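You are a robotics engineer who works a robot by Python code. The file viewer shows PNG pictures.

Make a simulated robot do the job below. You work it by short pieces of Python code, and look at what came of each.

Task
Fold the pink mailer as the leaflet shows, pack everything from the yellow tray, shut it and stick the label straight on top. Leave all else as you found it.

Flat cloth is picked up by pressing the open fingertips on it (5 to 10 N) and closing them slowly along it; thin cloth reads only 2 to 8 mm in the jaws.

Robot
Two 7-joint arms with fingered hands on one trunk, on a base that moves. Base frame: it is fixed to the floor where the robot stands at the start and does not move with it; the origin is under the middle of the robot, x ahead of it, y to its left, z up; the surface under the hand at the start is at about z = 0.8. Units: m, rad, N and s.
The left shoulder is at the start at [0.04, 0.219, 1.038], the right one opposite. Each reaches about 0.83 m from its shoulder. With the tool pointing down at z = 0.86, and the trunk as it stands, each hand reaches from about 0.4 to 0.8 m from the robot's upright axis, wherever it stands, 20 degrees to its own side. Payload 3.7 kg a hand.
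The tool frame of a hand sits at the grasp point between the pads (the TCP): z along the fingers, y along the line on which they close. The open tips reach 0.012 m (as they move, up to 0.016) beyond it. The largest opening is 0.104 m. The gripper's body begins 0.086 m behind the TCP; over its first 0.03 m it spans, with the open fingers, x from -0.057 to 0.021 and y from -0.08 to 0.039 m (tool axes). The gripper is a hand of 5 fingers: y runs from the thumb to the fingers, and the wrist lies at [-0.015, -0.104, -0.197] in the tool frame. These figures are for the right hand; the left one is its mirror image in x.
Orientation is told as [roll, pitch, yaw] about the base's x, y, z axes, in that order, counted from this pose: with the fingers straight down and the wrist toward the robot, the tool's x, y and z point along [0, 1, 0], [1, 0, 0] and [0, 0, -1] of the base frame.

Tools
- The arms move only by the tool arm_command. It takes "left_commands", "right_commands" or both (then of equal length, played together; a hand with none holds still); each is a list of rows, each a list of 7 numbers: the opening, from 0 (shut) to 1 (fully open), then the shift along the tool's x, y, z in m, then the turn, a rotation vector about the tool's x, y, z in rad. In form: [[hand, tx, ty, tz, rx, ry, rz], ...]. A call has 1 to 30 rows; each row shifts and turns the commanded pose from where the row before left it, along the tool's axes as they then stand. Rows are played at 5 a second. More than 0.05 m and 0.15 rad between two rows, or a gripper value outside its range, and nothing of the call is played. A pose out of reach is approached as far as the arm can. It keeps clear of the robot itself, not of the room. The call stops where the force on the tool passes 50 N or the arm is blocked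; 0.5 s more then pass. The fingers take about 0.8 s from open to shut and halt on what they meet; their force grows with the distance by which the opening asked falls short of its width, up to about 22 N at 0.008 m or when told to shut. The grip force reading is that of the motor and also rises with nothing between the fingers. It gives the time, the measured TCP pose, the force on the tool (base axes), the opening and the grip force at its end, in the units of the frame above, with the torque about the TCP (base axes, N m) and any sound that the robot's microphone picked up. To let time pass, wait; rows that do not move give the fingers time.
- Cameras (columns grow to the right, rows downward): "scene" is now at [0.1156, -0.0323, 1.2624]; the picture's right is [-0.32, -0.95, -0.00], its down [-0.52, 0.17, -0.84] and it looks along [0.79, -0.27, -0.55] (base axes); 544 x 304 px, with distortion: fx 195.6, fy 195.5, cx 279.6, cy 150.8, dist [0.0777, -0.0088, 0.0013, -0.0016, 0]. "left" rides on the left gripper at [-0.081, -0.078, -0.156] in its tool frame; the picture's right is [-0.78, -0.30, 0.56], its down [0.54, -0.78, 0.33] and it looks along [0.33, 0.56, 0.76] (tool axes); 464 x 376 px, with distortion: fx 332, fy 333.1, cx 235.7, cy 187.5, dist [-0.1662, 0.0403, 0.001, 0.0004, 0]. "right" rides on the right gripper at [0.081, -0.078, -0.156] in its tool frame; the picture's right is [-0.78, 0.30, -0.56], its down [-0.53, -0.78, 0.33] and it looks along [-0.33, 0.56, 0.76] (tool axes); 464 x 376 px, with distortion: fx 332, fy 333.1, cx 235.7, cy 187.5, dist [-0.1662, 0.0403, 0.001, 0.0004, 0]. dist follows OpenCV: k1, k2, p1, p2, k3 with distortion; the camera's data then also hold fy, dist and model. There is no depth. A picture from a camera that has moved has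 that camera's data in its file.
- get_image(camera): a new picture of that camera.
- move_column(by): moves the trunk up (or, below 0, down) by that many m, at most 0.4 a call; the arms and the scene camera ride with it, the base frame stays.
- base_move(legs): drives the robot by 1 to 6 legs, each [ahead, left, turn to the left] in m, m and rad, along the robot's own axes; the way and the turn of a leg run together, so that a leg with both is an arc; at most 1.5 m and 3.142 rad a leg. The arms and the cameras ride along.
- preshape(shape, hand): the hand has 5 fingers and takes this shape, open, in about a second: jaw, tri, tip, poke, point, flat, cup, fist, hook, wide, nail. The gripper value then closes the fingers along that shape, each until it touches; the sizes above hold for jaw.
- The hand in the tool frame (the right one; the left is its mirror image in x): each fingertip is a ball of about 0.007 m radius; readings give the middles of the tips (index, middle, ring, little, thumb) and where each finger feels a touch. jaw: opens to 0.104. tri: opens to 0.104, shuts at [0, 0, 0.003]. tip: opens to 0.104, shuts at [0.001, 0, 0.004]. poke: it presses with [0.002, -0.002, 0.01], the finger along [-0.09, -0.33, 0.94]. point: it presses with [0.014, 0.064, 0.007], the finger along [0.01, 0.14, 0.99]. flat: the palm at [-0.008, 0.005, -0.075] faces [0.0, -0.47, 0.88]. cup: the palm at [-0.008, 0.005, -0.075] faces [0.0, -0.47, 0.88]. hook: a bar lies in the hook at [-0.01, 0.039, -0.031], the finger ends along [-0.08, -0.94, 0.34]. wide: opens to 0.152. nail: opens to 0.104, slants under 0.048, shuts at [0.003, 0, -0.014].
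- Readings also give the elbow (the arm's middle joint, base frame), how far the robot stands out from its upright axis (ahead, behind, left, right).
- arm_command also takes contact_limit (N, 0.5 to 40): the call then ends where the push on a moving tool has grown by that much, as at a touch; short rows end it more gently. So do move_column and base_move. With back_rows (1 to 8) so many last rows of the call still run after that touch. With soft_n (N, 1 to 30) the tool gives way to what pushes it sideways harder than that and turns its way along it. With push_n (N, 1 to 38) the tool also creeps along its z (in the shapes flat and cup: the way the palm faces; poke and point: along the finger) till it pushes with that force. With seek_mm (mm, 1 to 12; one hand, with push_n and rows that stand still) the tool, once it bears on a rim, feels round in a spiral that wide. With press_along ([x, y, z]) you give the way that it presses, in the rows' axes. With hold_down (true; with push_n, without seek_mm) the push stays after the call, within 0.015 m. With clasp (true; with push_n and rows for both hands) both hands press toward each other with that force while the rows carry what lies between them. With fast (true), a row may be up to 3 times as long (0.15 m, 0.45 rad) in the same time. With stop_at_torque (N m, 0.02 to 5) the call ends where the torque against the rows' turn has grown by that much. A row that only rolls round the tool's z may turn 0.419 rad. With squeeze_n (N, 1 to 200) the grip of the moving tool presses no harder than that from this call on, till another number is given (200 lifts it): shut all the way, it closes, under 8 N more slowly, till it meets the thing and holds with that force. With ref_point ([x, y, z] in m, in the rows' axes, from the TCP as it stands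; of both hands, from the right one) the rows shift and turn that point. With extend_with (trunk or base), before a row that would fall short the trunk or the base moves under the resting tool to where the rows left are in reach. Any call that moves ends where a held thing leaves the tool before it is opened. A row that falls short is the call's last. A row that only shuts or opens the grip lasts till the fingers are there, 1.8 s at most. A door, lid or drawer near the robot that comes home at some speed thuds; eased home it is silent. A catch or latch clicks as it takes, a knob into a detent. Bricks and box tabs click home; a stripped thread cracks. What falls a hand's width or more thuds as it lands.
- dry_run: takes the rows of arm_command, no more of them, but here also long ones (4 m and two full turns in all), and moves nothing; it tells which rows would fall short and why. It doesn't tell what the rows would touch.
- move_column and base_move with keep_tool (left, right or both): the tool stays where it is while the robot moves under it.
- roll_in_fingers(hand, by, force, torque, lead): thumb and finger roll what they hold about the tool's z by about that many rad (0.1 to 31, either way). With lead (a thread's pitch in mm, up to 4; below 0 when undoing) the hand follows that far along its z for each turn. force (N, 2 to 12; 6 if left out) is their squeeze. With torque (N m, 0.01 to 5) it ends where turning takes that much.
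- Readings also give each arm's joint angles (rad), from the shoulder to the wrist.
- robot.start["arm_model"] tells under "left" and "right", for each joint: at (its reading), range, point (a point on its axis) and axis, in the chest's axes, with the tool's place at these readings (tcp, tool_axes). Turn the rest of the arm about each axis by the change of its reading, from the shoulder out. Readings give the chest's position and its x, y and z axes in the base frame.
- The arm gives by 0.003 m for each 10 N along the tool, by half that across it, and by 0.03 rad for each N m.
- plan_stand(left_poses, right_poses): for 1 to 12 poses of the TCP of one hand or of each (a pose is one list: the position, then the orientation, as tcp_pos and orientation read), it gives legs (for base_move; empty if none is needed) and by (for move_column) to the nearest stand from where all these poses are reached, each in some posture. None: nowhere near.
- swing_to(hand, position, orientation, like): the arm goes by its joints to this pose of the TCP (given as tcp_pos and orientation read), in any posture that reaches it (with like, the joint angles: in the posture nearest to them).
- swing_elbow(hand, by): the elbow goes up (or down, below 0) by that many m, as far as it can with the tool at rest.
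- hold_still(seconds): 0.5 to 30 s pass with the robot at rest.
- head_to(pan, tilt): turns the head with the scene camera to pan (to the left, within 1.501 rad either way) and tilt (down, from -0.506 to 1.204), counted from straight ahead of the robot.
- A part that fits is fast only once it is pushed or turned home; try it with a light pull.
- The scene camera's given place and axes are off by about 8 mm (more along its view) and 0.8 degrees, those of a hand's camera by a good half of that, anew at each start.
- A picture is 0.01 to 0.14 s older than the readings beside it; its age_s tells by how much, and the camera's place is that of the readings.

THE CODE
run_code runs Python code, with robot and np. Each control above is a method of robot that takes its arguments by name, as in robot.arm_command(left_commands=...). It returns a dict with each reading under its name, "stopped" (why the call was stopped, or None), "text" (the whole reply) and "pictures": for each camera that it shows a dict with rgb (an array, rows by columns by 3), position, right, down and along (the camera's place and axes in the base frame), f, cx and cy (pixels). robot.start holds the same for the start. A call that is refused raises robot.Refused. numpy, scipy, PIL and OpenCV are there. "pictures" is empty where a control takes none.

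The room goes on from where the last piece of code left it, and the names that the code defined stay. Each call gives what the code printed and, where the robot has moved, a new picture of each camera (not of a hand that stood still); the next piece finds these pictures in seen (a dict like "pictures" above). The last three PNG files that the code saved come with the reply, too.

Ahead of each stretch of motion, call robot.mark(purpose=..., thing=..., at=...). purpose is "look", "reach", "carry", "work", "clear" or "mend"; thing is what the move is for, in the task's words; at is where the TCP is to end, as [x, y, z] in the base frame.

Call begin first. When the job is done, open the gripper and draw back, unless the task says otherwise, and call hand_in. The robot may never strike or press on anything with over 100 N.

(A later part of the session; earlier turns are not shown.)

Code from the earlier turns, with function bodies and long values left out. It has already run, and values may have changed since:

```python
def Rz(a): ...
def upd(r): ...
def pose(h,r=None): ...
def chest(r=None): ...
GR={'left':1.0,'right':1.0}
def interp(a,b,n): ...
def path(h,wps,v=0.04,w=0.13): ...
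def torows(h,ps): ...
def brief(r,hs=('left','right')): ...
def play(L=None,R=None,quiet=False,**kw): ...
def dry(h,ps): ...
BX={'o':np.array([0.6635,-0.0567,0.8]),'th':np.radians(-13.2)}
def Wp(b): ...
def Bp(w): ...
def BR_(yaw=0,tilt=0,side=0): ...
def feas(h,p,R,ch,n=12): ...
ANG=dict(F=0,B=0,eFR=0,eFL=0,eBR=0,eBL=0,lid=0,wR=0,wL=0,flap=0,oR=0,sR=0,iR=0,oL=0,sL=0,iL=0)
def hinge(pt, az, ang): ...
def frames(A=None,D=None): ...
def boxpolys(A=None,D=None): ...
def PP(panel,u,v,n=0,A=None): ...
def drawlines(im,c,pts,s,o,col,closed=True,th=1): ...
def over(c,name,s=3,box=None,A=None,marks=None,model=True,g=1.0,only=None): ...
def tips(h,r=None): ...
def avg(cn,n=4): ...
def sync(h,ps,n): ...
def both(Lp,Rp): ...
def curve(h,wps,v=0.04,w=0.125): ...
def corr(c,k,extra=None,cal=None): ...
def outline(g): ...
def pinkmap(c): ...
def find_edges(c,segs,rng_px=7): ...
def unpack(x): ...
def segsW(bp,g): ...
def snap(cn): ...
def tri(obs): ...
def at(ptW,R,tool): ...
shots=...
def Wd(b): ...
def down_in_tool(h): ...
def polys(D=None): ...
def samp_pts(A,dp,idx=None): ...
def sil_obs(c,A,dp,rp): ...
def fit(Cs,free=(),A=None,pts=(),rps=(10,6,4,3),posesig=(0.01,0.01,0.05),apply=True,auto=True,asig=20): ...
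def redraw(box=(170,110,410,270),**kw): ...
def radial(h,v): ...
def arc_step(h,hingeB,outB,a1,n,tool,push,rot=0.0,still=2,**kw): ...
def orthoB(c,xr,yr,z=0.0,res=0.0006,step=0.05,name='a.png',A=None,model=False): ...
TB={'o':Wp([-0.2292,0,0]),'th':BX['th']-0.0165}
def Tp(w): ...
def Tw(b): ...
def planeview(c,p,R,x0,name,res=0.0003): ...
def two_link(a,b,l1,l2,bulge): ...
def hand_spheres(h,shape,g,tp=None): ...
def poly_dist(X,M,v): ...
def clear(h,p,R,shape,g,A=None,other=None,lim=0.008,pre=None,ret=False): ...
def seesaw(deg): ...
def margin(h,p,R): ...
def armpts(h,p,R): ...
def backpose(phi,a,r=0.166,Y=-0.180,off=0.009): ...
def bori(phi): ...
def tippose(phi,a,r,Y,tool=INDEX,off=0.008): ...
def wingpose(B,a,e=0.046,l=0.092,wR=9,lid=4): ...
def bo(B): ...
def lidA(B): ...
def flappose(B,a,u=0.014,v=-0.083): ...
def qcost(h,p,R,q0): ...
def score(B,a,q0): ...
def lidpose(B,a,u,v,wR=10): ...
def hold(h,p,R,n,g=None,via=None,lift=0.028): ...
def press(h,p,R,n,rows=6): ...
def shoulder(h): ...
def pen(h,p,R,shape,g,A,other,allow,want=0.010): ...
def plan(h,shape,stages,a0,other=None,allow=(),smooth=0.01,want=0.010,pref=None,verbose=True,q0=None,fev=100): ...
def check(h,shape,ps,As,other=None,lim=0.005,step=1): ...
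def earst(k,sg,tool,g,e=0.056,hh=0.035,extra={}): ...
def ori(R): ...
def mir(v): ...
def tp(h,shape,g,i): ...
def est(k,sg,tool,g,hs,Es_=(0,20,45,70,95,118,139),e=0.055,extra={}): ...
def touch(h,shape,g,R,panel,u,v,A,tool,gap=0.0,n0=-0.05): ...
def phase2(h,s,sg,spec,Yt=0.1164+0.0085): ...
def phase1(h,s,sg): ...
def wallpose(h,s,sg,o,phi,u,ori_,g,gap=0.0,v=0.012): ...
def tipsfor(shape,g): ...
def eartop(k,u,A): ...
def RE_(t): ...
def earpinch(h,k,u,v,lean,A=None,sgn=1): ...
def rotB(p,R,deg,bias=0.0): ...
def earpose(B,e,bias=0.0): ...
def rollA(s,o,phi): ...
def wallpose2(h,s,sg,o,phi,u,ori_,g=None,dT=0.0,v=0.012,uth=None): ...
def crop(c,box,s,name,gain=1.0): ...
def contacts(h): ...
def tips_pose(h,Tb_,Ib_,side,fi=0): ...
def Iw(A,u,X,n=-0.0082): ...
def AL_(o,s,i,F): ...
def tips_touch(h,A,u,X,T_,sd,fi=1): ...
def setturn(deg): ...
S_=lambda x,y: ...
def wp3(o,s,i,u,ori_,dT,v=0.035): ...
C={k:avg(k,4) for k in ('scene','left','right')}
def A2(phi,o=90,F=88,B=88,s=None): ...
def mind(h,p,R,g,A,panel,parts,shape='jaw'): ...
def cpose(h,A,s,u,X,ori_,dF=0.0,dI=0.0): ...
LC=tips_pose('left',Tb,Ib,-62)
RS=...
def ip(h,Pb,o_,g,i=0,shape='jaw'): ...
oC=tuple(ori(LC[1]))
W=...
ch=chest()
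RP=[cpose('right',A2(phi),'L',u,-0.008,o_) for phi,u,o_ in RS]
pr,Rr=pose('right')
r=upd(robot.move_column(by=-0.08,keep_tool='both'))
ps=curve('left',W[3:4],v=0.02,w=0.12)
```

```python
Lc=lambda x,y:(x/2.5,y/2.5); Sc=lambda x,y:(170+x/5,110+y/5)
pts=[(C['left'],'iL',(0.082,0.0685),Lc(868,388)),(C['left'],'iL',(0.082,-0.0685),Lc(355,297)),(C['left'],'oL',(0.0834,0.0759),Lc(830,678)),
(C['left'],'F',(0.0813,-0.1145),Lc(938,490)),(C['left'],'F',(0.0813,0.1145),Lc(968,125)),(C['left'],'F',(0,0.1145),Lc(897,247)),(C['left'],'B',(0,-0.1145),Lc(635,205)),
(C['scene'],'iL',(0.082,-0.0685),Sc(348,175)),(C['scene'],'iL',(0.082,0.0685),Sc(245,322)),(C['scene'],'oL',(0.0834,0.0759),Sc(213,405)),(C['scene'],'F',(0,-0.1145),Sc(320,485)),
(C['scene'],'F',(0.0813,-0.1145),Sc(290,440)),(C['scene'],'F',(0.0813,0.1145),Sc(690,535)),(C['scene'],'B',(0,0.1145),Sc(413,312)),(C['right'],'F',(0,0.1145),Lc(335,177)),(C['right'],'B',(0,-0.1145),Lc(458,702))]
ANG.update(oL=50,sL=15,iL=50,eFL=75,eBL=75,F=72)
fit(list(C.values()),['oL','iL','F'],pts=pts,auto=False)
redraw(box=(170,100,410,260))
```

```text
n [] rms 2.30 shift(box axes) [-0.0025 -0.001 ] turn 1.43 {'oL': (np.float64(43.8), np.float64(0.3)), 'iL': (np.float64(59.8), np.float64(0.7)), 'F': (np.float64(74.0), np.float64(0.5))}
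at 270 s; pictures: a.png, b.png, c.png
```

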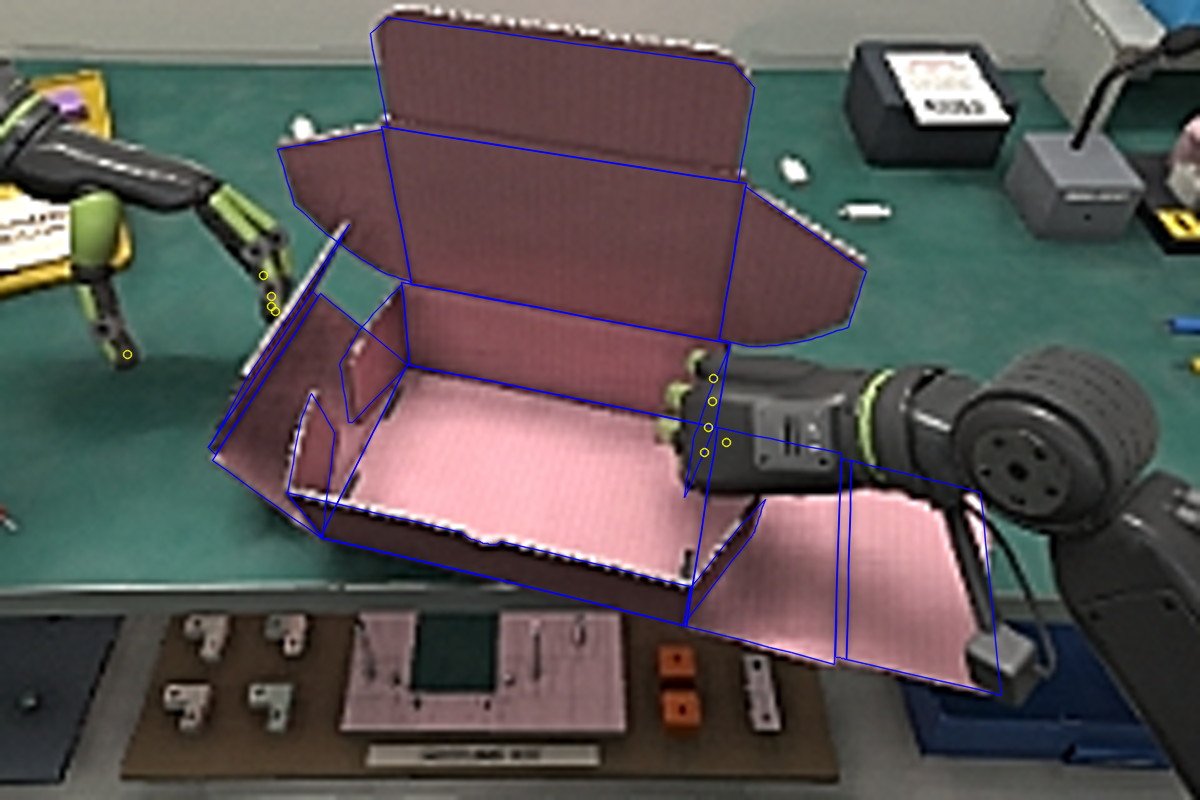

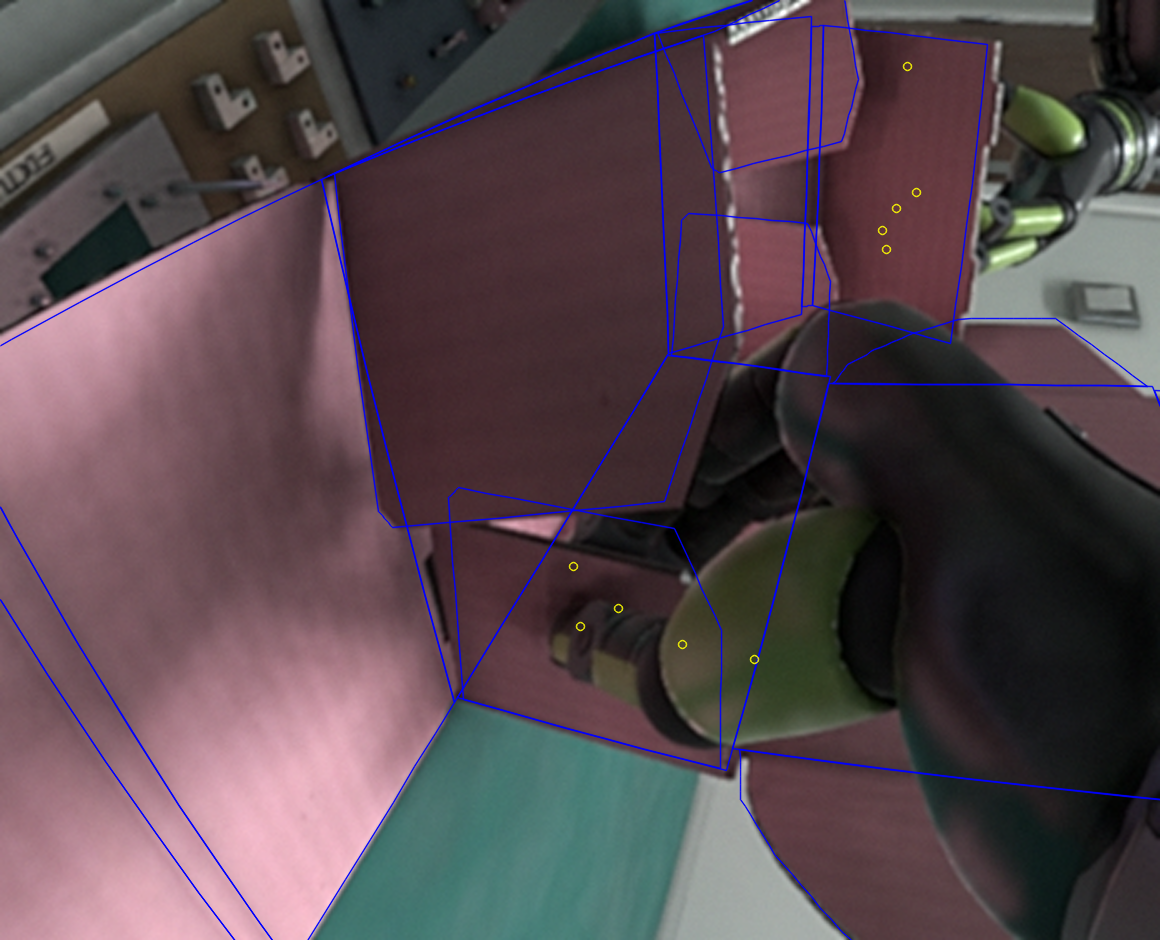

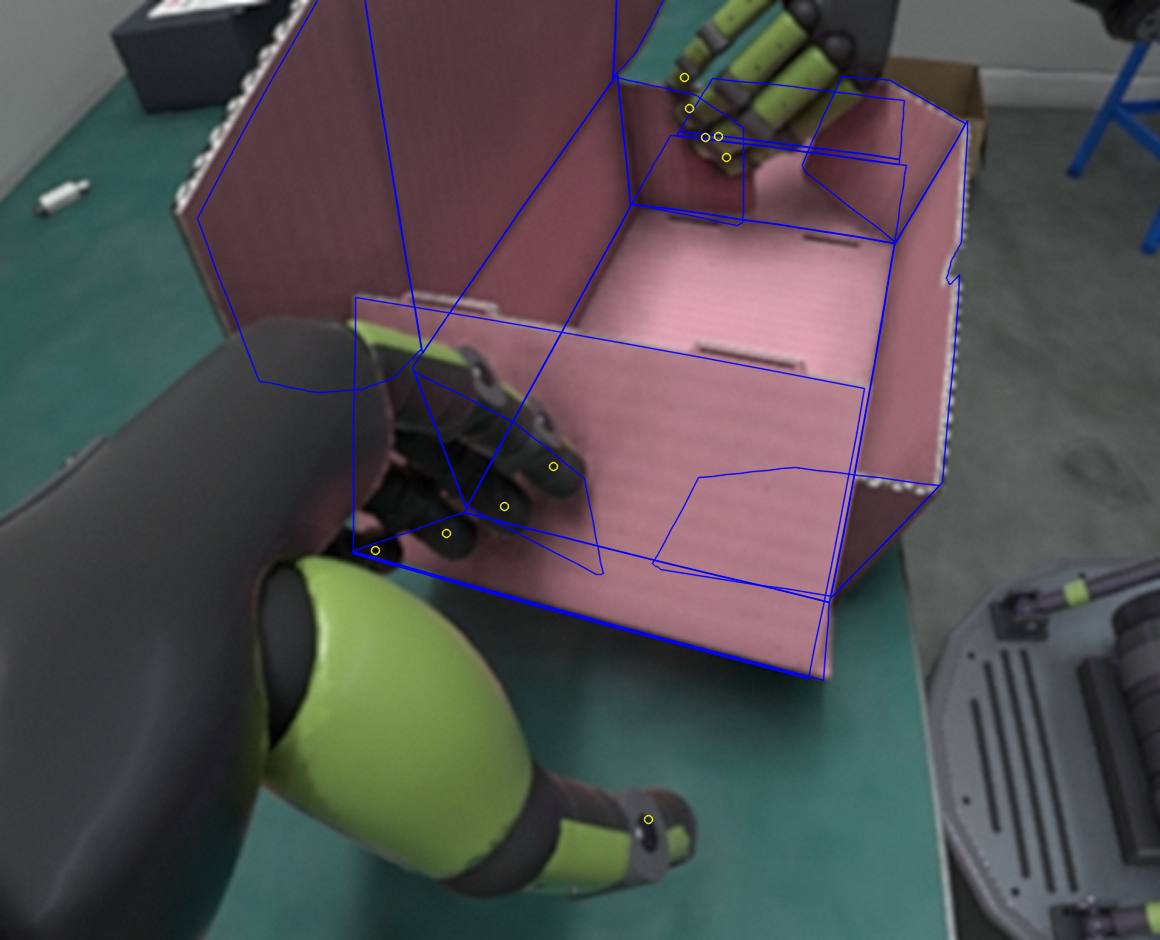

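```python
Tb=np.array([-0.005,0.1164+0.0012+0.0075,0.055]); Ib=np.array([0.0759+0.0012+0.007+0.058*np.cos(np.radians(88)),0.096,0.058])
LC=tips_pose('left',Tb,Ib,-62); oC=tuple(ori(LC[1]))
W=[ip('left',[0.012,0.188,0.102],(-42,6,-44),0.76),
   ip('left',[0.060,0.196,0.072],(-22,4,-58),0.84),
   tips_pose('left',[-0.005,0.205,0.048],[0.097,0.183,0.058],-62),
   tips_pose('left',[-0.005,0.175,0.047],[0.097,0.152,0.058],-62),
   tips_pose('left',[-0.005,0.145,0.050],[0.097,0.120,0.058],-62),
   tips_pose('left',Tb+[0,0.002,0],Ib+[0.008,0.002,0],-62)]
ps=curve('left',W,v=0.018,w=0.12); print(len(ps))
for k,q in enumerate(ps):
    th=Bp(q[0]+q[1]@tp('left','jaw',q[2],4)); dy=th[1]-0.1164
    o=max(44,np.degrees(np.arctan2(th[2],dy)+np.arcsin(0.0087/np.hypot(th[2],dy))))
    print(k,Bp(q[0]+q[1]@tp('left','jaw',q[2],0)).round(3),th.round(3),round(o),clear('left',q[0],q[1],'jaw',q[2],A={'oL':o,'eFL':max(75,o),'eBL':max(75,o)},lim=0.007))
dry('left',ps+[LC]);
```

```text
13
0 [0.004 0.178 0.11 ] [-0.051  0.249  0.098] 44 
1 [0.009 0.186 0.104] [-0.054  0.254  0.091] 44 
2 [0.018 0.191 0.098] [-0.053  0.253  0.084] 44 
3 [0.032 0.193 0.089] [-0.047  0.25   0.075] 44 
4 [0.047 0.195 0.08 ] [-0.04   0.244  0.067] 44 
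5 [0.061 0.196 0.071] [-0.032  0.237  0.06 ] 44 
6 [0.078 0.193 0.064] [-0.02   0.226  0.053] 44 index3/iL- 6, index3/sL- 6
7 [0.094 0.186 0.059] [-0.007  0.21   0.048] 44 
8 [0.099 0.171 0.058] [-0.003  0.194  0.047] 44 
9 [0.097 0.153 0.058] [-0.005  0.176  0.047] 45 thumb3/oL- 1, thumb3/sL- 4
10 [0.097 0.135 0.058] [-0.005  0.159  0.048] 56 thumb3/oL- 1
11 [0.097 0.117 0.058] [-0.005  0.142  0.051] 72 thumb3/oL- 1
12 [0.094 0.098 0.058] [-0.005  0.127  0.055] 88 thumb3/oL- 0
left every row is in reach
left fingertips at the last pose, as now bent (base frame): [[0.631, 0.019, 0.859], [0.636, 0.026, 0.845], [0.644, 0.034, 0.831], [0.656, 0.047, 0.825], [0.57, 0.082, 0.856]]
at 270 s; pictures: scene
```

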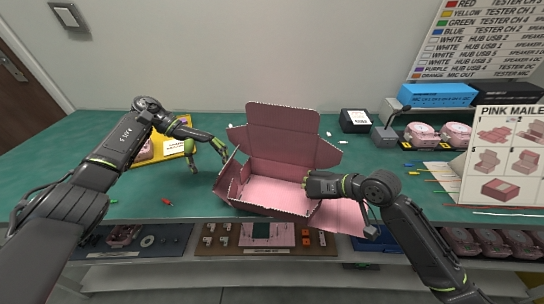

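```python
W[1]=ip('left',[0.060,0.200,0.072],(-22,4,-58),0.84); W[2]=tips_pose('left',[-0.005,0.209,0.048],[0.097,0.187,0.058],-62)
ps=curve('left',W,v=0.013,w=0.12)
r=play(L=ps)
print(contacts('left'),Bp(tips('left')).round(4), r['right_force'],r['right_torque'])
ANG.update(oL=88,eFL=90,eBL=90)
shots(box=(170,100,410,260))
```

```text
t 274.1 stopped: None
  left [0.607  0.0553 0.8568] [-1.084  0.015 -0.742] F [1.5, 2.5, 0.2] T [-0.01, 0.03, -0.13] w 0.0882 ff 0.1
  > left_touch: [-, -, -, -, [-0.0021, -0.0523, 0.0079]]
  > right_touch: [[0.0085, 0.0017, 0.0031], [-0.0093, -0.0005, 0.002], [-0.0269, -0.0031, -0.0034], -, [-0.0012, -0.0034, 0.0032]]
  > left joints allow a turn about the tool's z of: [0.349, 0.0]
[None, None, None, None, [-0.0082, 0.1219, 0.0538]] [[ 0.0925  0.0974  0.0573]
 [ 0.0944  0.1053  0.0422]
 [ 0.0982  0.1157  0.0297]
 [ 0.1019  0.1361  0.0246]
 [-0.0074  0.1282  0.0544]] [0.5, -1.7, 0.9] [0.02, 0.0, -0.05]
at 274 s; pictures: scene, left, a.png, b.png, c.png
```

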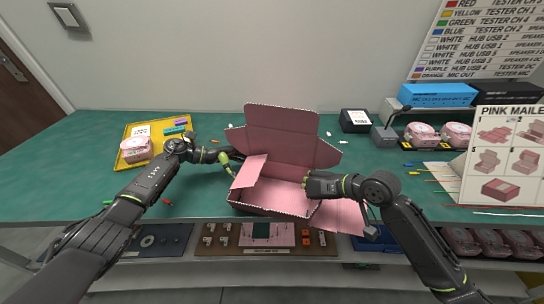

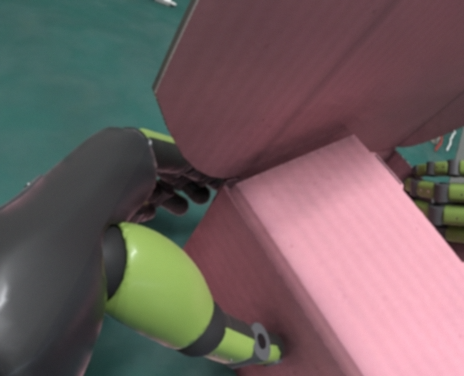

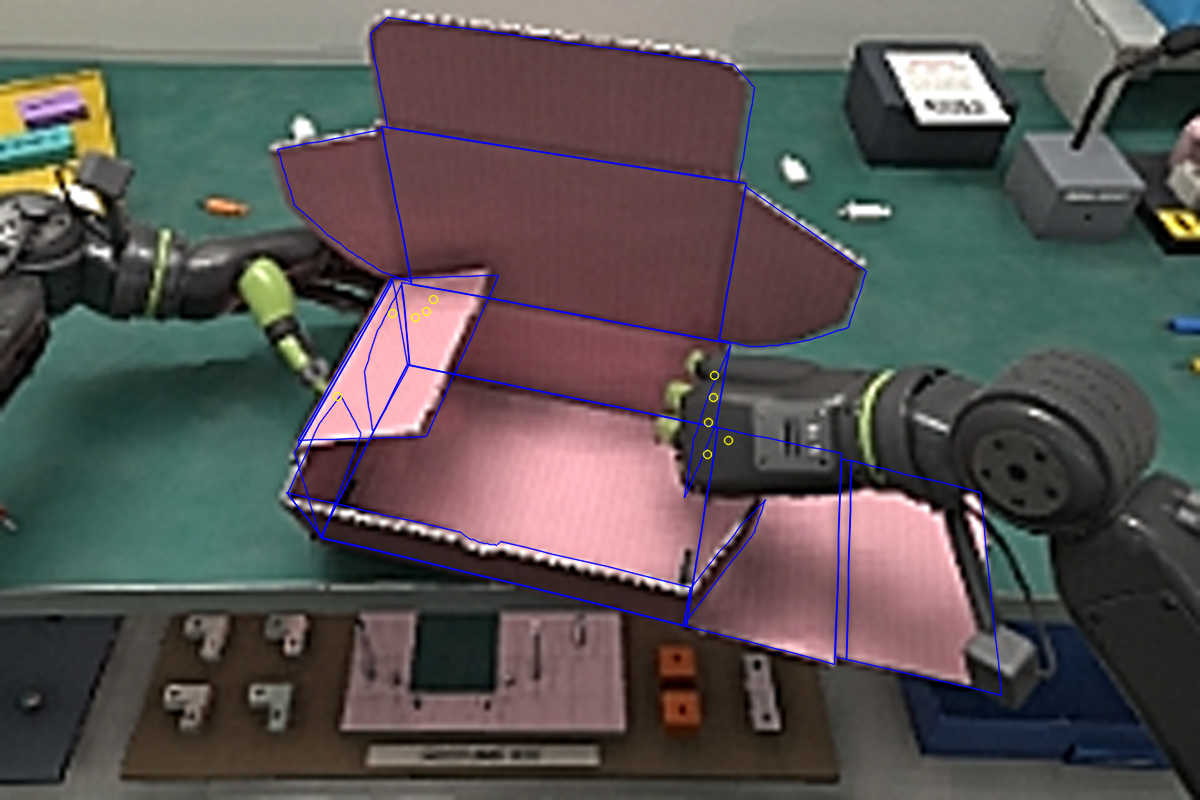

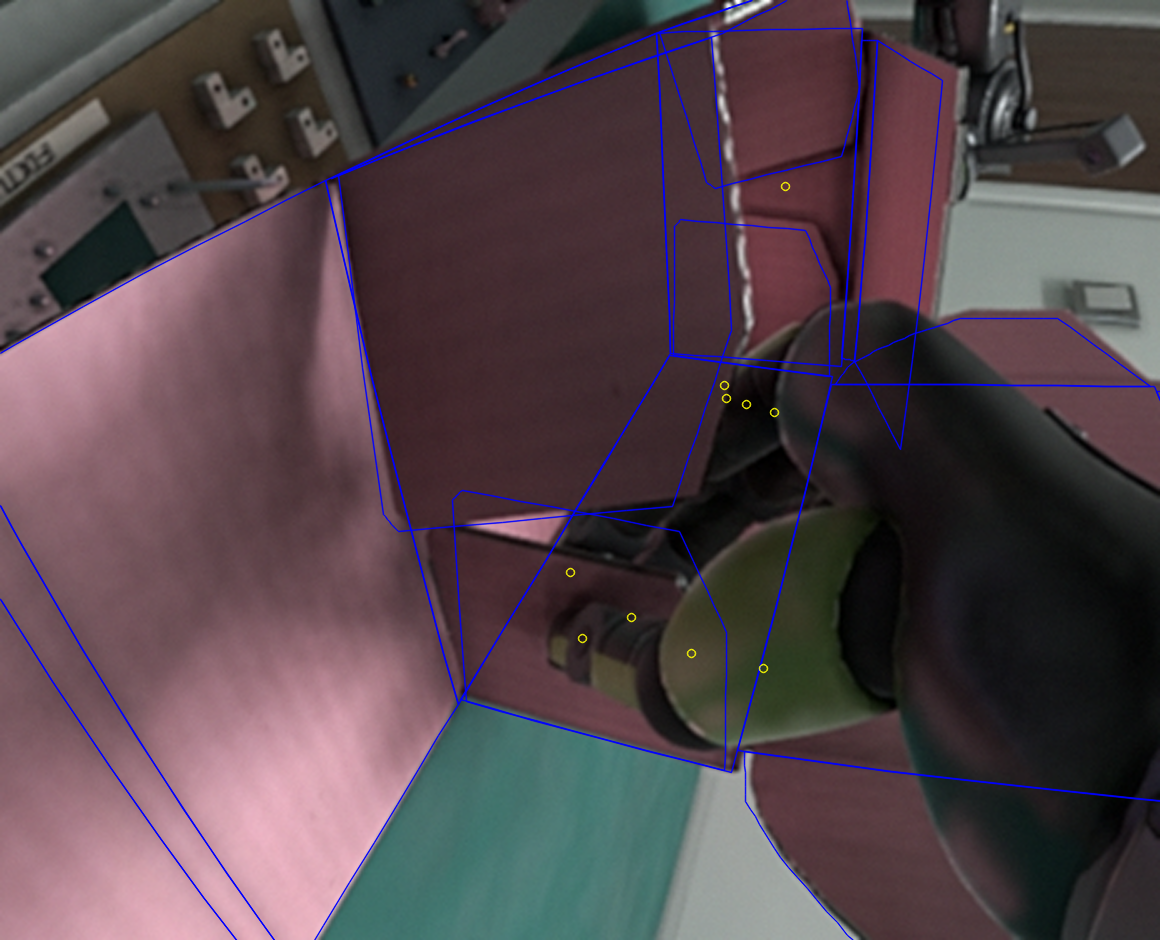

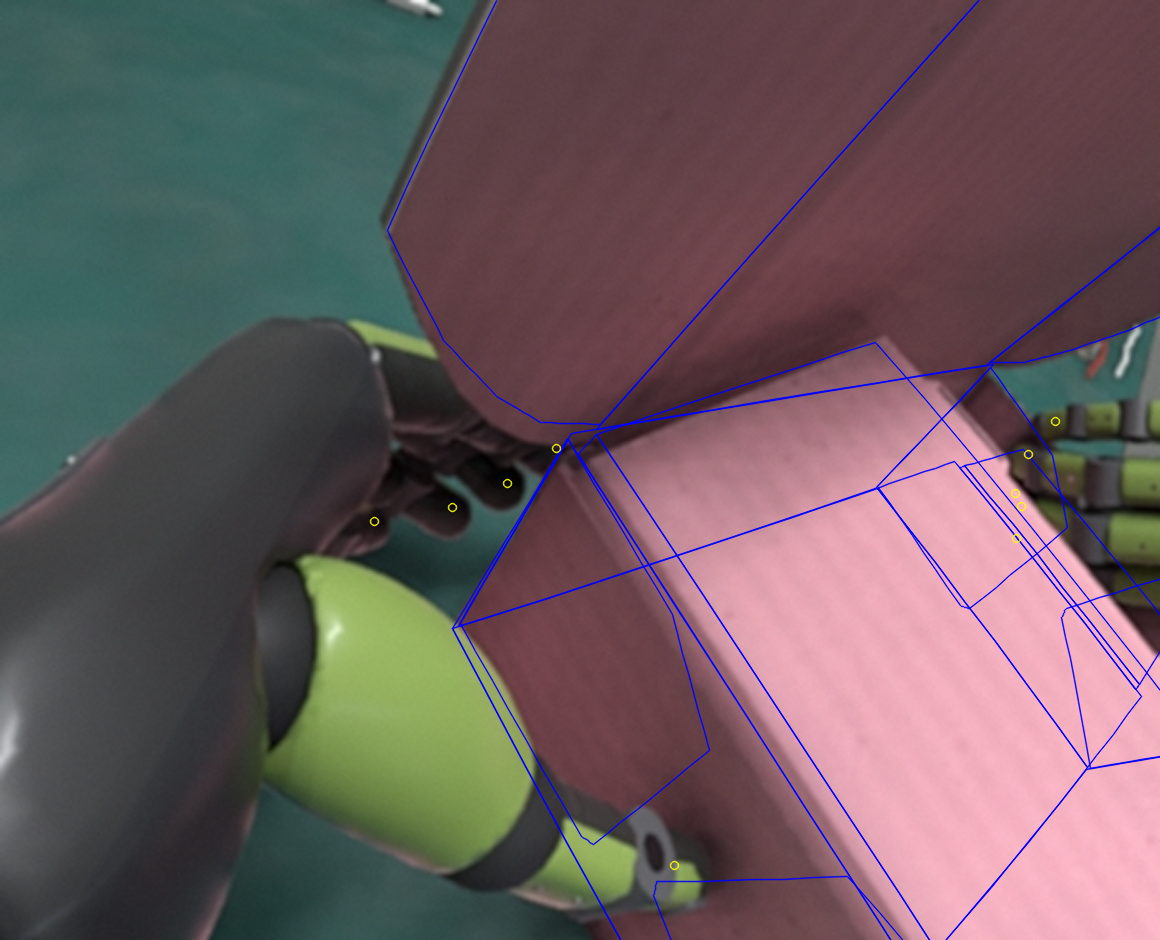

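```python
for yaw in(0,15,30):
    for sd in(0,15,30,45):
        R=BR_(yaw,42,sd); p=at(Wp([-0.085,0.085,0.066]),R,tp('right','jaw',0.85,4))
        T5=Bp(np.array([p+R@tp('right','jaw',0.85,i) for i in range(4)]))
        rad=np.hypot(T5[:,1]-0.1164,T5[:,2])
        print(yaw,sd,margin('right',p,R),T5[0].round(3),rad.round(3),clear('right',p,R,'jaw',0.85,A={'F':91,'B':91,'oL':70},lim=0.004,other=(LC[0],LC[1],'jaw',LC[2])))
for T_ in([-0.005,0.178,0.047],[0.005,0.178,0.047],[0.015,0.178,0.047]):
    for sd in(-55,-62):
        w=tips_pose('left',T_,[0.092,0.096,0.06],sd); print(T_,sd,ori(w[1]).round(0),round(w[2],2),margin('left',w[0],w[1]),clear('left',w[0],w[1],'jaw',w[2],A={'oL':44,'B':82},lim=0.005))
```

```text
0 0 0.07 [-0.007  0.091  0.134] [0.137 0.14  0.15  0.169] middle3/iL+ -3, index3/iL- -1, middle3/iL- -0, thumb3/F- 2
0 15 0.19 [-0.009  0.091  0.136] [0.138 0.138 0.145 0.163] middle3/iL+ -3, index3/iL- 0, thumb3/F- 2, middle3/iL- 2
0 30 0.53 [-0.01   0.091  0.137] [0.139 0.136 0.139 0.155] middle3/iL+ -3, index3/iL- 1, thumb3/F- 2
0 45 0.56 [-0.011  0.09   0.138] [0.14  0.134 0.134 0.146] middle3/iL+ -3, index3/iL- 2, thumb3/F- 2
15 0 0.22 [-0.012  0.111  0.134] [0.135 0.135 0.143 0.162] ring3/iL- -4, middle3/iL- 1, thumb3/F- 2
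15 15 0.53 [-0.013  0.111  0.136] [0.136 0.133 0.137 0.154] ring3/iL+ -7, ring3/iL- -6, middle3/iL- 0, thumb3/F- 2
15 30 0.54 [-0.014  0.11   0.137] [0.137 0.131 0.132 0.145] ring3/iL+ -6, middle3/iL- -0, ring2/iL- -0, ring3/iL- 1, middle2/iL- 2, thumb3/F- 2
15 45 0.58 [-0.014  0.109  0.138] [0.138 0.129 0.126 0.135] ring3/iL+ -4, ring2/iL+ -4, middle2/iL- -2, middle3/iL- -1, thumb3/F- 2
30 0 0.52 [-0.021  0.129  0.134] [0.135 0.134 0.139 0.156] thumb3/F- 2
30 15 0.55 [-0.022  0.128  0.136] [0.136 0.132 0.133 0.147] little3/iL- 1, thumb3/F- 2, ring3/iL- 4
30 30 0.57 [-0.023  0.128  0.137] [0.137 0.13  0.128 0.138] little3/iL- -5, thumb3/F- 2, ring3/iL- 2, ring2/iL- 4
30 45 0.67 [-0.023  0.127  0.138] [0.138 0.128 0.123 0.128] little3/iL- -8, little3/iL+ -7, little2/iL- -6, little2/iL+ -4, ring2/iL- -3, ring1/iL- -1, thumb2/F- 1, ring3/iL- 2, thumb3/F- 2
[-0.005, 0.178, 0.047] -55 [-38.   4. -55.] 1.0 -- thumb2/sL- -3, thumb2/iL- -3, thumb3/oL- -3, thumb3/sL- -3, thumb3/iL- -1, thumb2/oL- -1, index3/B- -0, thumb3/iL+ 0, index2/B- 0, index2/eBL- 1, index2/eBL+ 1, index3/eBL+ 2, index1/wL- 3, index2/wL- 4
[-0.005, 0.178, 0.047] -62 [-38.   4. -62.] 1.0 -- thumb3/oL- -3, thumb3/sL- -1, thumb2/sL- -1, thumb2/iL- -1, index3/B- -0, thumb2/oL- -0, thumb3/iL- 1, index2/B- 1, index2/eBL+ 2, thumb3/iL+ 2, index2/eBL- 2, index3/eBL+ 3
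[0.005, 0.178, 0.047] -55 [-41.   4. -55.] 1.0 -- index3/B- -0, thumb3/sL- 1, thumb3/oL- 1, thumb2/sL- 1, thumb2/iL- 1, index2/B- 1, index2/eBL- 2, index2/eBL+ 2, thumb3/iL- 2, index3/eBL+ 3, thumb2/oL- 3, thumb3/iL+ 4, index1/wL- 5
[0.005, 0.178, 0.047] -62 [-42.   4. -62.] 1.0 -- index3/B- -0, thumb3/oL- 1, thumb3/sL- 2, index2/B- 2, index2/eBL+ 3, thumb2/sL- 3, thumb2/iL- 3, index2/eBL- 3, index3/eBL+ 4, thumb2/oL- 4, thumb3/iL- 4
[0.015, 0.178, 0.047] -55 [-45.   4. -55.] 0.94 -- index3/B- -0, thumb3/sL- 1, thumb3/oL- 1, thumb2/sL- 1, thumb2/iL- 1, thumb3/iL- 3, thumb2/oL- 3, index2/B- 4, thumb3/iL+ 4, index2/eBL+ 5
[0.015, 0.178, 0.047] -62 [-45.   4. -62.] 0.94 -- index3/B- -0, thumb3/oL- 1, thumb3/sL- 2, thumb2/iL- 3, thumb2/sL- 3, thumb2/oL- 4, thumb3/iL- 4
at 274 s; pictures: none, as the robot has not moved
```

```python
import contextlib
@contextlib.contextmanager
def boxat(o,th):
    sv=(BX['o'].copy(),BX['th']); BX['o']=np.array(o); BX['th']=th
    try: yield
    finally: BX['o'],BX['th']=sv
def turned(d,piv):
    Pw=Wp(piv); return Pw+Rz(d)@(BX['o']-Pw),BX['th']+d
piv=[0.0759,-0.1145,0]; dth=TB['th']-BX['th']; print(np.degrees(dth))
o2,th2=turned(dth,piv); print(Tp(o2))
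W=[]
for f,T_,I_ in((0.0,[-0.004,0.132,0.054],[0.087,0.096,0.058]),(0.3,[0.0,0.142,0.052],[0.086,0.096,0.058]),(0.65,[0.006,0.155,0.049],[0.086,0.096,0.058]),(1.0,[0.012,0.168,0.047],[0.086,0.096,0.058])):
    with boxat(*turned(dth*f,piv)):
        w=tips_pose('left',T_,I_,-60); W.append(w); print(ori(w[1]).round(0),round(w[2],2),margin('left',w[0],w[1]),clear('left',w[0],w[1],'jaw',w[2],A={'oL':[85,72,60,50][len(W)-1],'B':88},lim=0.005))
with boxat(o2,th2):
    LR=tips_pose('left',[0.016,0.169,0.047],[0.097,0.096,0.058],-60); print(ori(LR[1]).round(0),round(LR[2],2),margin('left',LR[0],LR[1]),clear('left',LR[0],LR[1],'jaw',LR[2],A={'oL':50,'B':77},lim=0.005))
    for yaw,sd in((0,15),(0,25),(-8,20)):
        R=BR_(yaw,43,sd); p=at(Wp([-0.085,0.09,0.066]),R,tp('right','jaw',0.92,4)); T5=Bp(np.array([p+R@tp('right','jaw',0.92,i) for i in range(4)]))
        print(yaw,sd,margin('right',p,R),T5[0].round(3),np.hypot(T5[:,1]-0.1164,T5[:,2]).round(3))
dry('left',curve('left',W+[LR],v=0.012));
```

```text
14.463816364443801
[ 0.0452 -0.0143  0.    ]
[-19.  -0. -60.] 0.8 0.63 index3/B- 1, thumb3/oL- 3, middle3/B- 4
[-26.   1. -60.] 0.79 0.61 thumb3/oL- 0, index3/B- 0, middle3/B- 4
[-34.   2. -60.] 0.81 0.57 index3/B- 0, thumb3/oL- 1
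[-42.   3. -60.] 0.85 0.54 index3/B- 0, thumb3/oL- 2, thumb2/sL- 3, thumb2/oL- 4, thumb2/iL- 5, thumb3/sL- 5
[-40.   3. -60.] 0.91 0.57 index3/B- -0, thumb3/oL- 2, thumb2/sL- 4, thumb2/oL- 5
0 15 0.39 [-0.004  0.096  0.142] [0.143 0.143 0.149 0.166]
0 25 0.35 [-0.005  0.096  0.143] [0.144 0.141 0.145 0.161]
-8 20 0.32 [-0.005  0.085  0.142] [0.146 0.145 0.152 0.169]
left every row is in reach
left fingertips at the last pose, as now bent (base frame): [[0.595, 0.037, 0.86], [0.602, 0.042, 0.845], [0.613, 0.048, 0.832], [0.629, 0.061, 0.828], [0.536, 0.123, 0.849]]
at 274 s; pictures: scene
```

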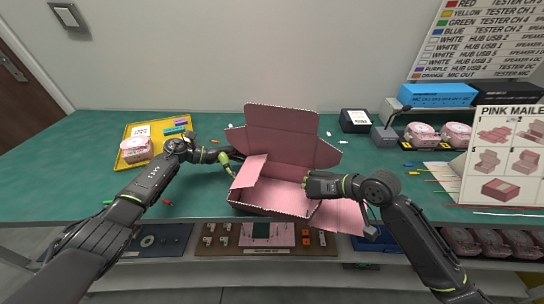

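```python
o1,th1=BX['o'].copy(),BX['th']; o2=Tw([0.050,-0.010,0]); th2=TB['th']
pr,Rr=pose('right'); prB=Bp(pr); RrB=Rz(-th1)@Rr
WL=[];WR=[]
for f,T_,I_ in((0.0,[-0.004,0.132,0.054],[0.087,0.096,0.058]),(0.3,[0.0,0.142,0.052],[0.086,0.096,0.058]),(0.65,[0.006,0.155,0.049],[0.086,0.096,0.058]),(1.0,[0.012,0.168,0.047],[0.086,0.096,0.058])):
    with boxat(o1+(o2-o1)*f,th1+(th2-th1)*f):
        WL.append(tips_pose('left',T_,I_,-60)); WR.append((Wp(prB),Rz(BX['th'])@RrB,0.0))
pl,Rl=pose('left'); Lp=[];Rp=[]; a=(pl,Rl,GR['left']); b=(pr,Rr,0.0)
for wl,wr,n in zip(WL,WR,(2,3,3,3)):
    Lp+=interp(a,wl,n); Rp+=interp(b,wr,n); a,b=wl,wr
dry('right',Rp)
robot.mark(purpose='mend',thing='pink mailer: turn it square to the bench edge',at=WL[-1][0].tolist())
r=play(L=Lp,R=Rp)
BX['o'],BX['th']=o2,th2
print(contacts('left'),contacts('right'))
ANG.update(oL=52,eFL=76,eBL=76)
shots(box=(170,100,410,260))
```

```text
right every row is in reach
right fingertips at the last pose, as now bent (base frame): [[0.478, -0.144, 0.842], [0.491, -0.145, 0.856], [0.499, -0.147, 0.87], [0.503, -0.145, 0.888], [0.484, -0.157, 0.848]]
t 276.8 stopped: None
  left [0.567  0.0863 0.8547] [-1.048 -0.058 -0.966] F [0.0, 0.5, -0.4] T [-0.01, 0.0, 0.03] w 0.0884 ff 0.1
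  right [ 0.48   -0.1496  0.85  ] [-0.754  0.005  1.647] F [-1.9, -0.7, 1.7] T [0.0, 0.03, 0.02] w 0.0002 ff 21.7
  > left_touch: [-, -, -, -, [-0.0048, -0.0495, 0.0048]]
  > right_touch: [[0.0068, 0.0011, 0.0027], [-0.0099, -0.0002, 0.003], [-0.0272, -0.0027, -0.0032], -, [-0.0003, -0.0032, 0.0027]]
  > left joints allow a turn about the tool's z of: [0.349, -0.175]
  > right joints allow a turn about the tool's z of: [1.571, -3.665]
[None, None, None, None, [0.011, 0.1618, 0.0517]] [[0.0191, -0.116, 0.0414], [0.0313, -0.1134, 0.0527], [0.04, -0.1132, 0.069], None, [0.0253, -0.1185, 0.0463]]
at 277 s; pictures: scene, right, left, a.png, b.png, c.png
```

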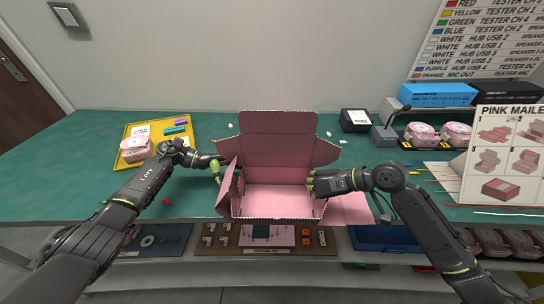

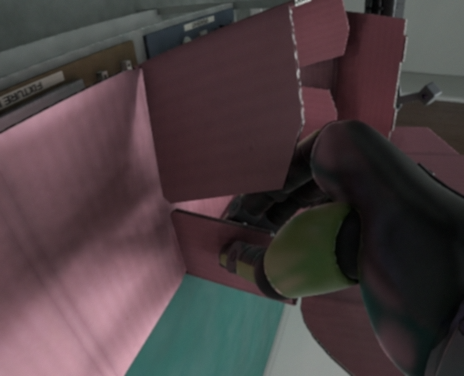

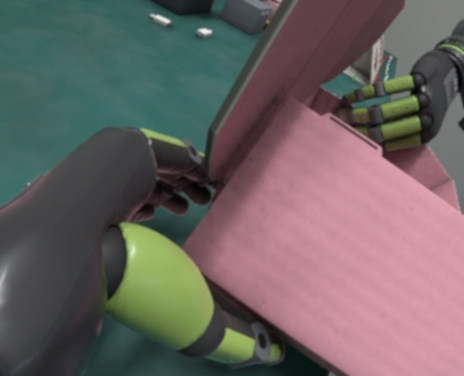

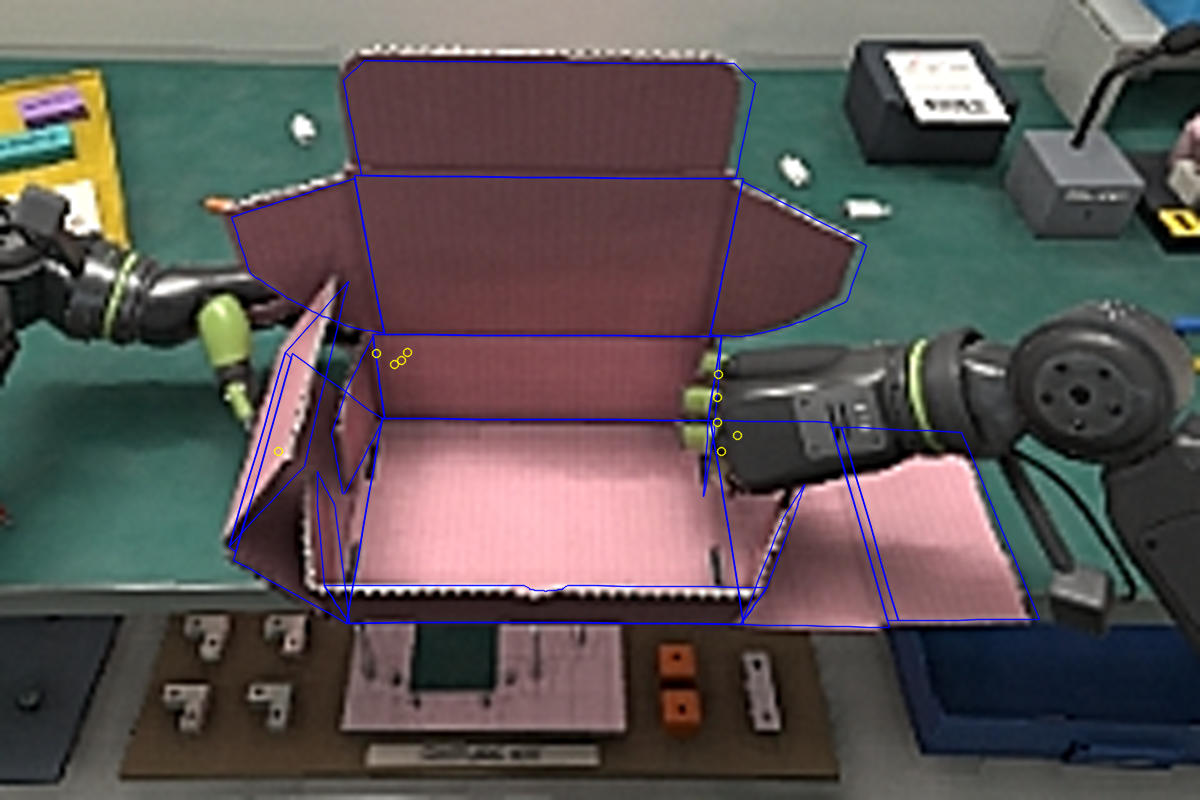

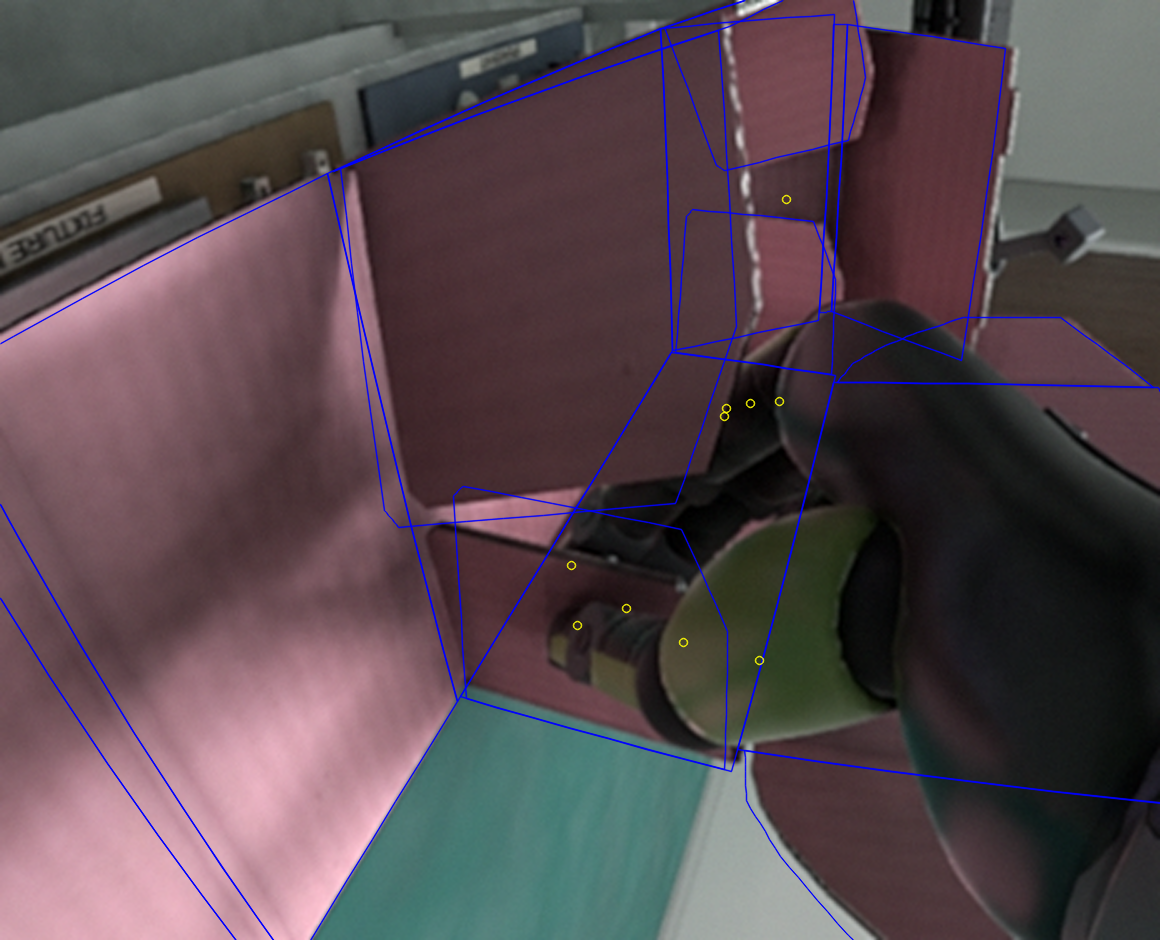

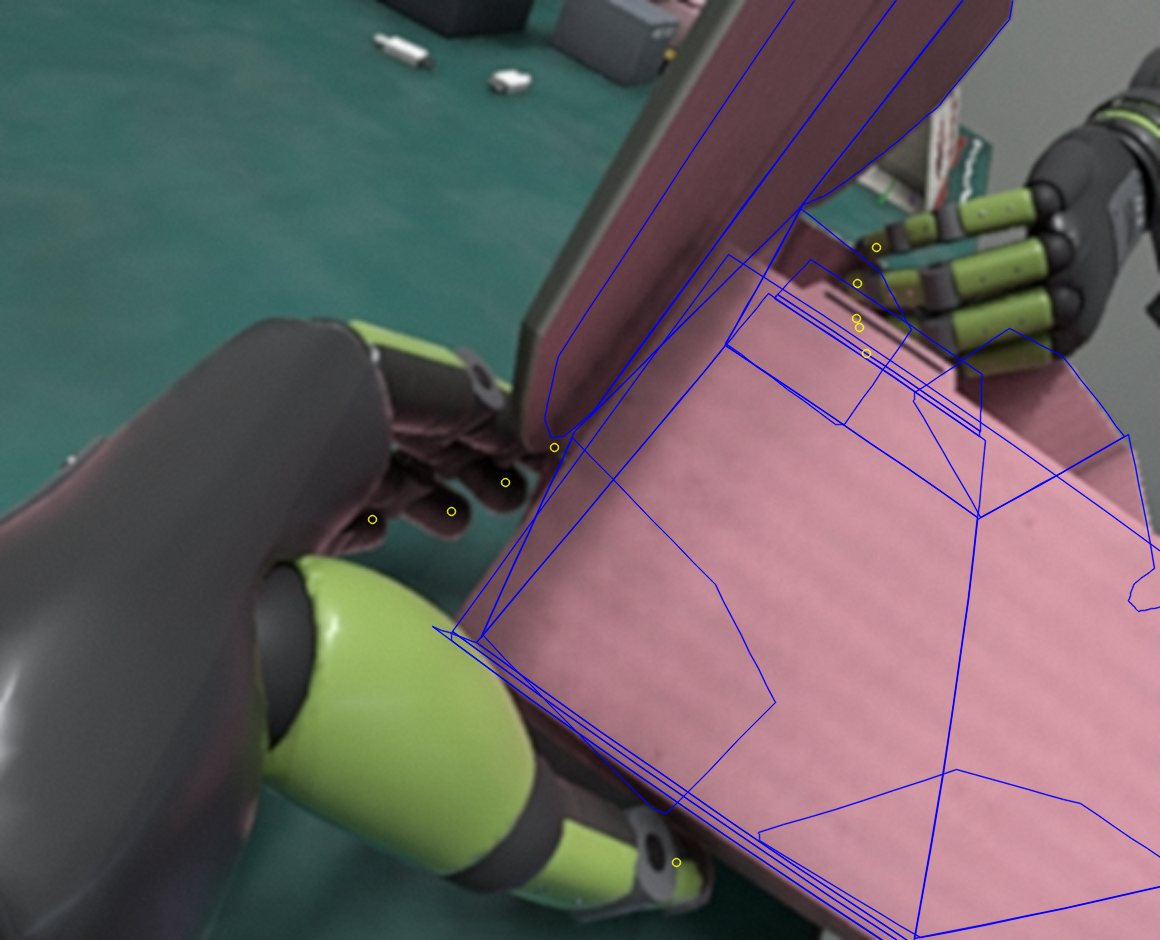

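```python
pts=[(C['scene'],'F',(0,-0.1145),(170+348/5,100+622/5)),(C['scene'],'F',(0,0.1145),(170+745/5,100+625/5)),(C['scene'],'F',(0.0813,-0.1145),(170+311/5,100+591/5)),(C['scene'],'F',(0.0813,0.1145),(170+760/5,100+597/5)),
(C['scene'],'B',(0,0.1145),(170+380/5,100+422/5)),(C['scene'],'oL',(0.0834,0.0759),(170+226/5,100+545/5)),(C['right'],'F',(0,0.1145),Lc(345,168)),(C['right'],'B',(0,-0.1145),Lc(466,686))]
fit(list(C.values()),['oL','F'],pts=pts,auto=False)
def rp(Tb,o_,g): 
    R=BR_(*o_); return (at(Wp(Tb),R,tp('right','jaw',g,4)),R,g)
pr,Rr=pose('right')
RH0=rp([-0.118,0.09,0.068],(0,43,15),0.92)
WR=[(pr+[0,0,0.012],Rr,0.2),(Wp([0.012,-0.112,0.115]),BR_(80,3,-35),0.35),(Wp([-0.04,-0.04,0.135]),BR_(45,20,-12),0.65),rp([-0.122,0.05,0.088],(12,38,8),0.88),RH0]
ps=curve('right',WR,v=0.03,w=0.13); print(len(ps))
for k,q in enumerate(ps): print(k,Bp(q[0]).round(3),clear('right',q[0],q[1],'jaw',q[2],A={'B':87 if k<2 else 77,'eBR':90 if k<1 else 76},lim=0.007))
dry('right',ps);
```

```text
n [] rms 3.54 shift(box axes) [0.0005 0.0034] turn -0.13 {'oL': (np.float64(52.1), np.float64(1.2)), 'F': (np.float64(70.2), np.float64(0.7))}
16
0 [ 0.022 -0.119  0.072] index3/eBR+ 5
1 [ 0.02  -0.118  0.089] 
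2 [ 0.017 -0.116  0.103] 
3 [ 0.013 -0.113  0.113] 
4 [ 0.009 -0.109  0.119] 
5 [ 0.001 -0.1    0.124] 
6 [-0.009 -0.088  0.128] 
7 [-0.02  -0.072  0.132] 
8 [-0.031 -0.056  0.134] 
9 [-0.04  -0.039  0.135] 
10 [-0.05  -0.021  0.134] 
11 [-0.06   0.     0.132] 
12 [-0.07   0.023  0.129] 
13 [-0.078  0.046  0.126] 
14 [-0.083  0.067  0.12 ] 
15 [-0.079  0.089  0.108] 
right every row is in reach
right fingertips at the last pose, as now bent (base frame): [[0.438, 0.083, 0.914], [0.436, 0.066, 0.909], [0.43, 0.05, 0.909], [0.422, 0.034, 0.914], [0.429, 0.078, 0.904]]
at 277 s; pictures: scene
```

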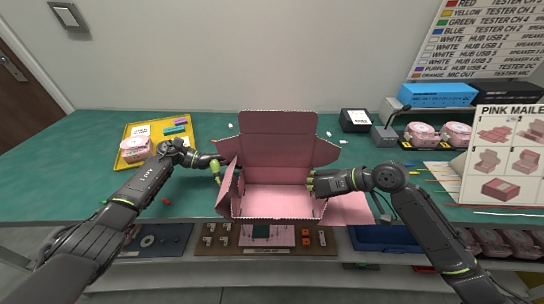

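```python
LR=tips_pose('left',[0.016,0.167,0.047],[0.098,0.096,0.058],-60)
GR['right']=0.18
ps=[(pr,Rr,0.18)]+curve('right',[(pr+[0,0,0.03],Rr,0.22)]+WR[1:],v=0.03,w=0.13); GR['right']=0.0
Lp=path('left',[LR],v=0.005)
robot.mark(purpose='reach',thing='front wall of the pink mailer',at=RH0[0].tolist())
r=play(L=Lp,R=ps)
print(contacts('left'),contacts('right'))
ANG.update(B=77,eBR=76)
shots(box=(170,100,410,260))
```

```text
t 280.9 stopped: None
  left [0.5755 0.0887 0.8533] [-1.049 -0.056 -0.912] F [-0.2, 0.0, 0.4] T [0.02, 0.02, -0.01] w 0.0958 ff 0.1
  right [0.4311 0.0775 0.9104] [ 0.267 -0.75  -0.233] F [-0.8, 0.3, -0.1] T [0.03, 0.04, -0.02] w 0.0944 ff 0.0
  > right_touch: [-, -, -, -, [-0.001, -0.0503, 0.0051]]
  > left joints allow a turn about the tool's z of: [0.349, -0.175]
  > right joints allow a turn about the tool's z of: [0.175, -4.538]
None [None, None, None, None, [-0.1119, 0.0901, 0.0704]]
at 281 s; pictures: scene, right, left, a.png, b.png, c.png
```

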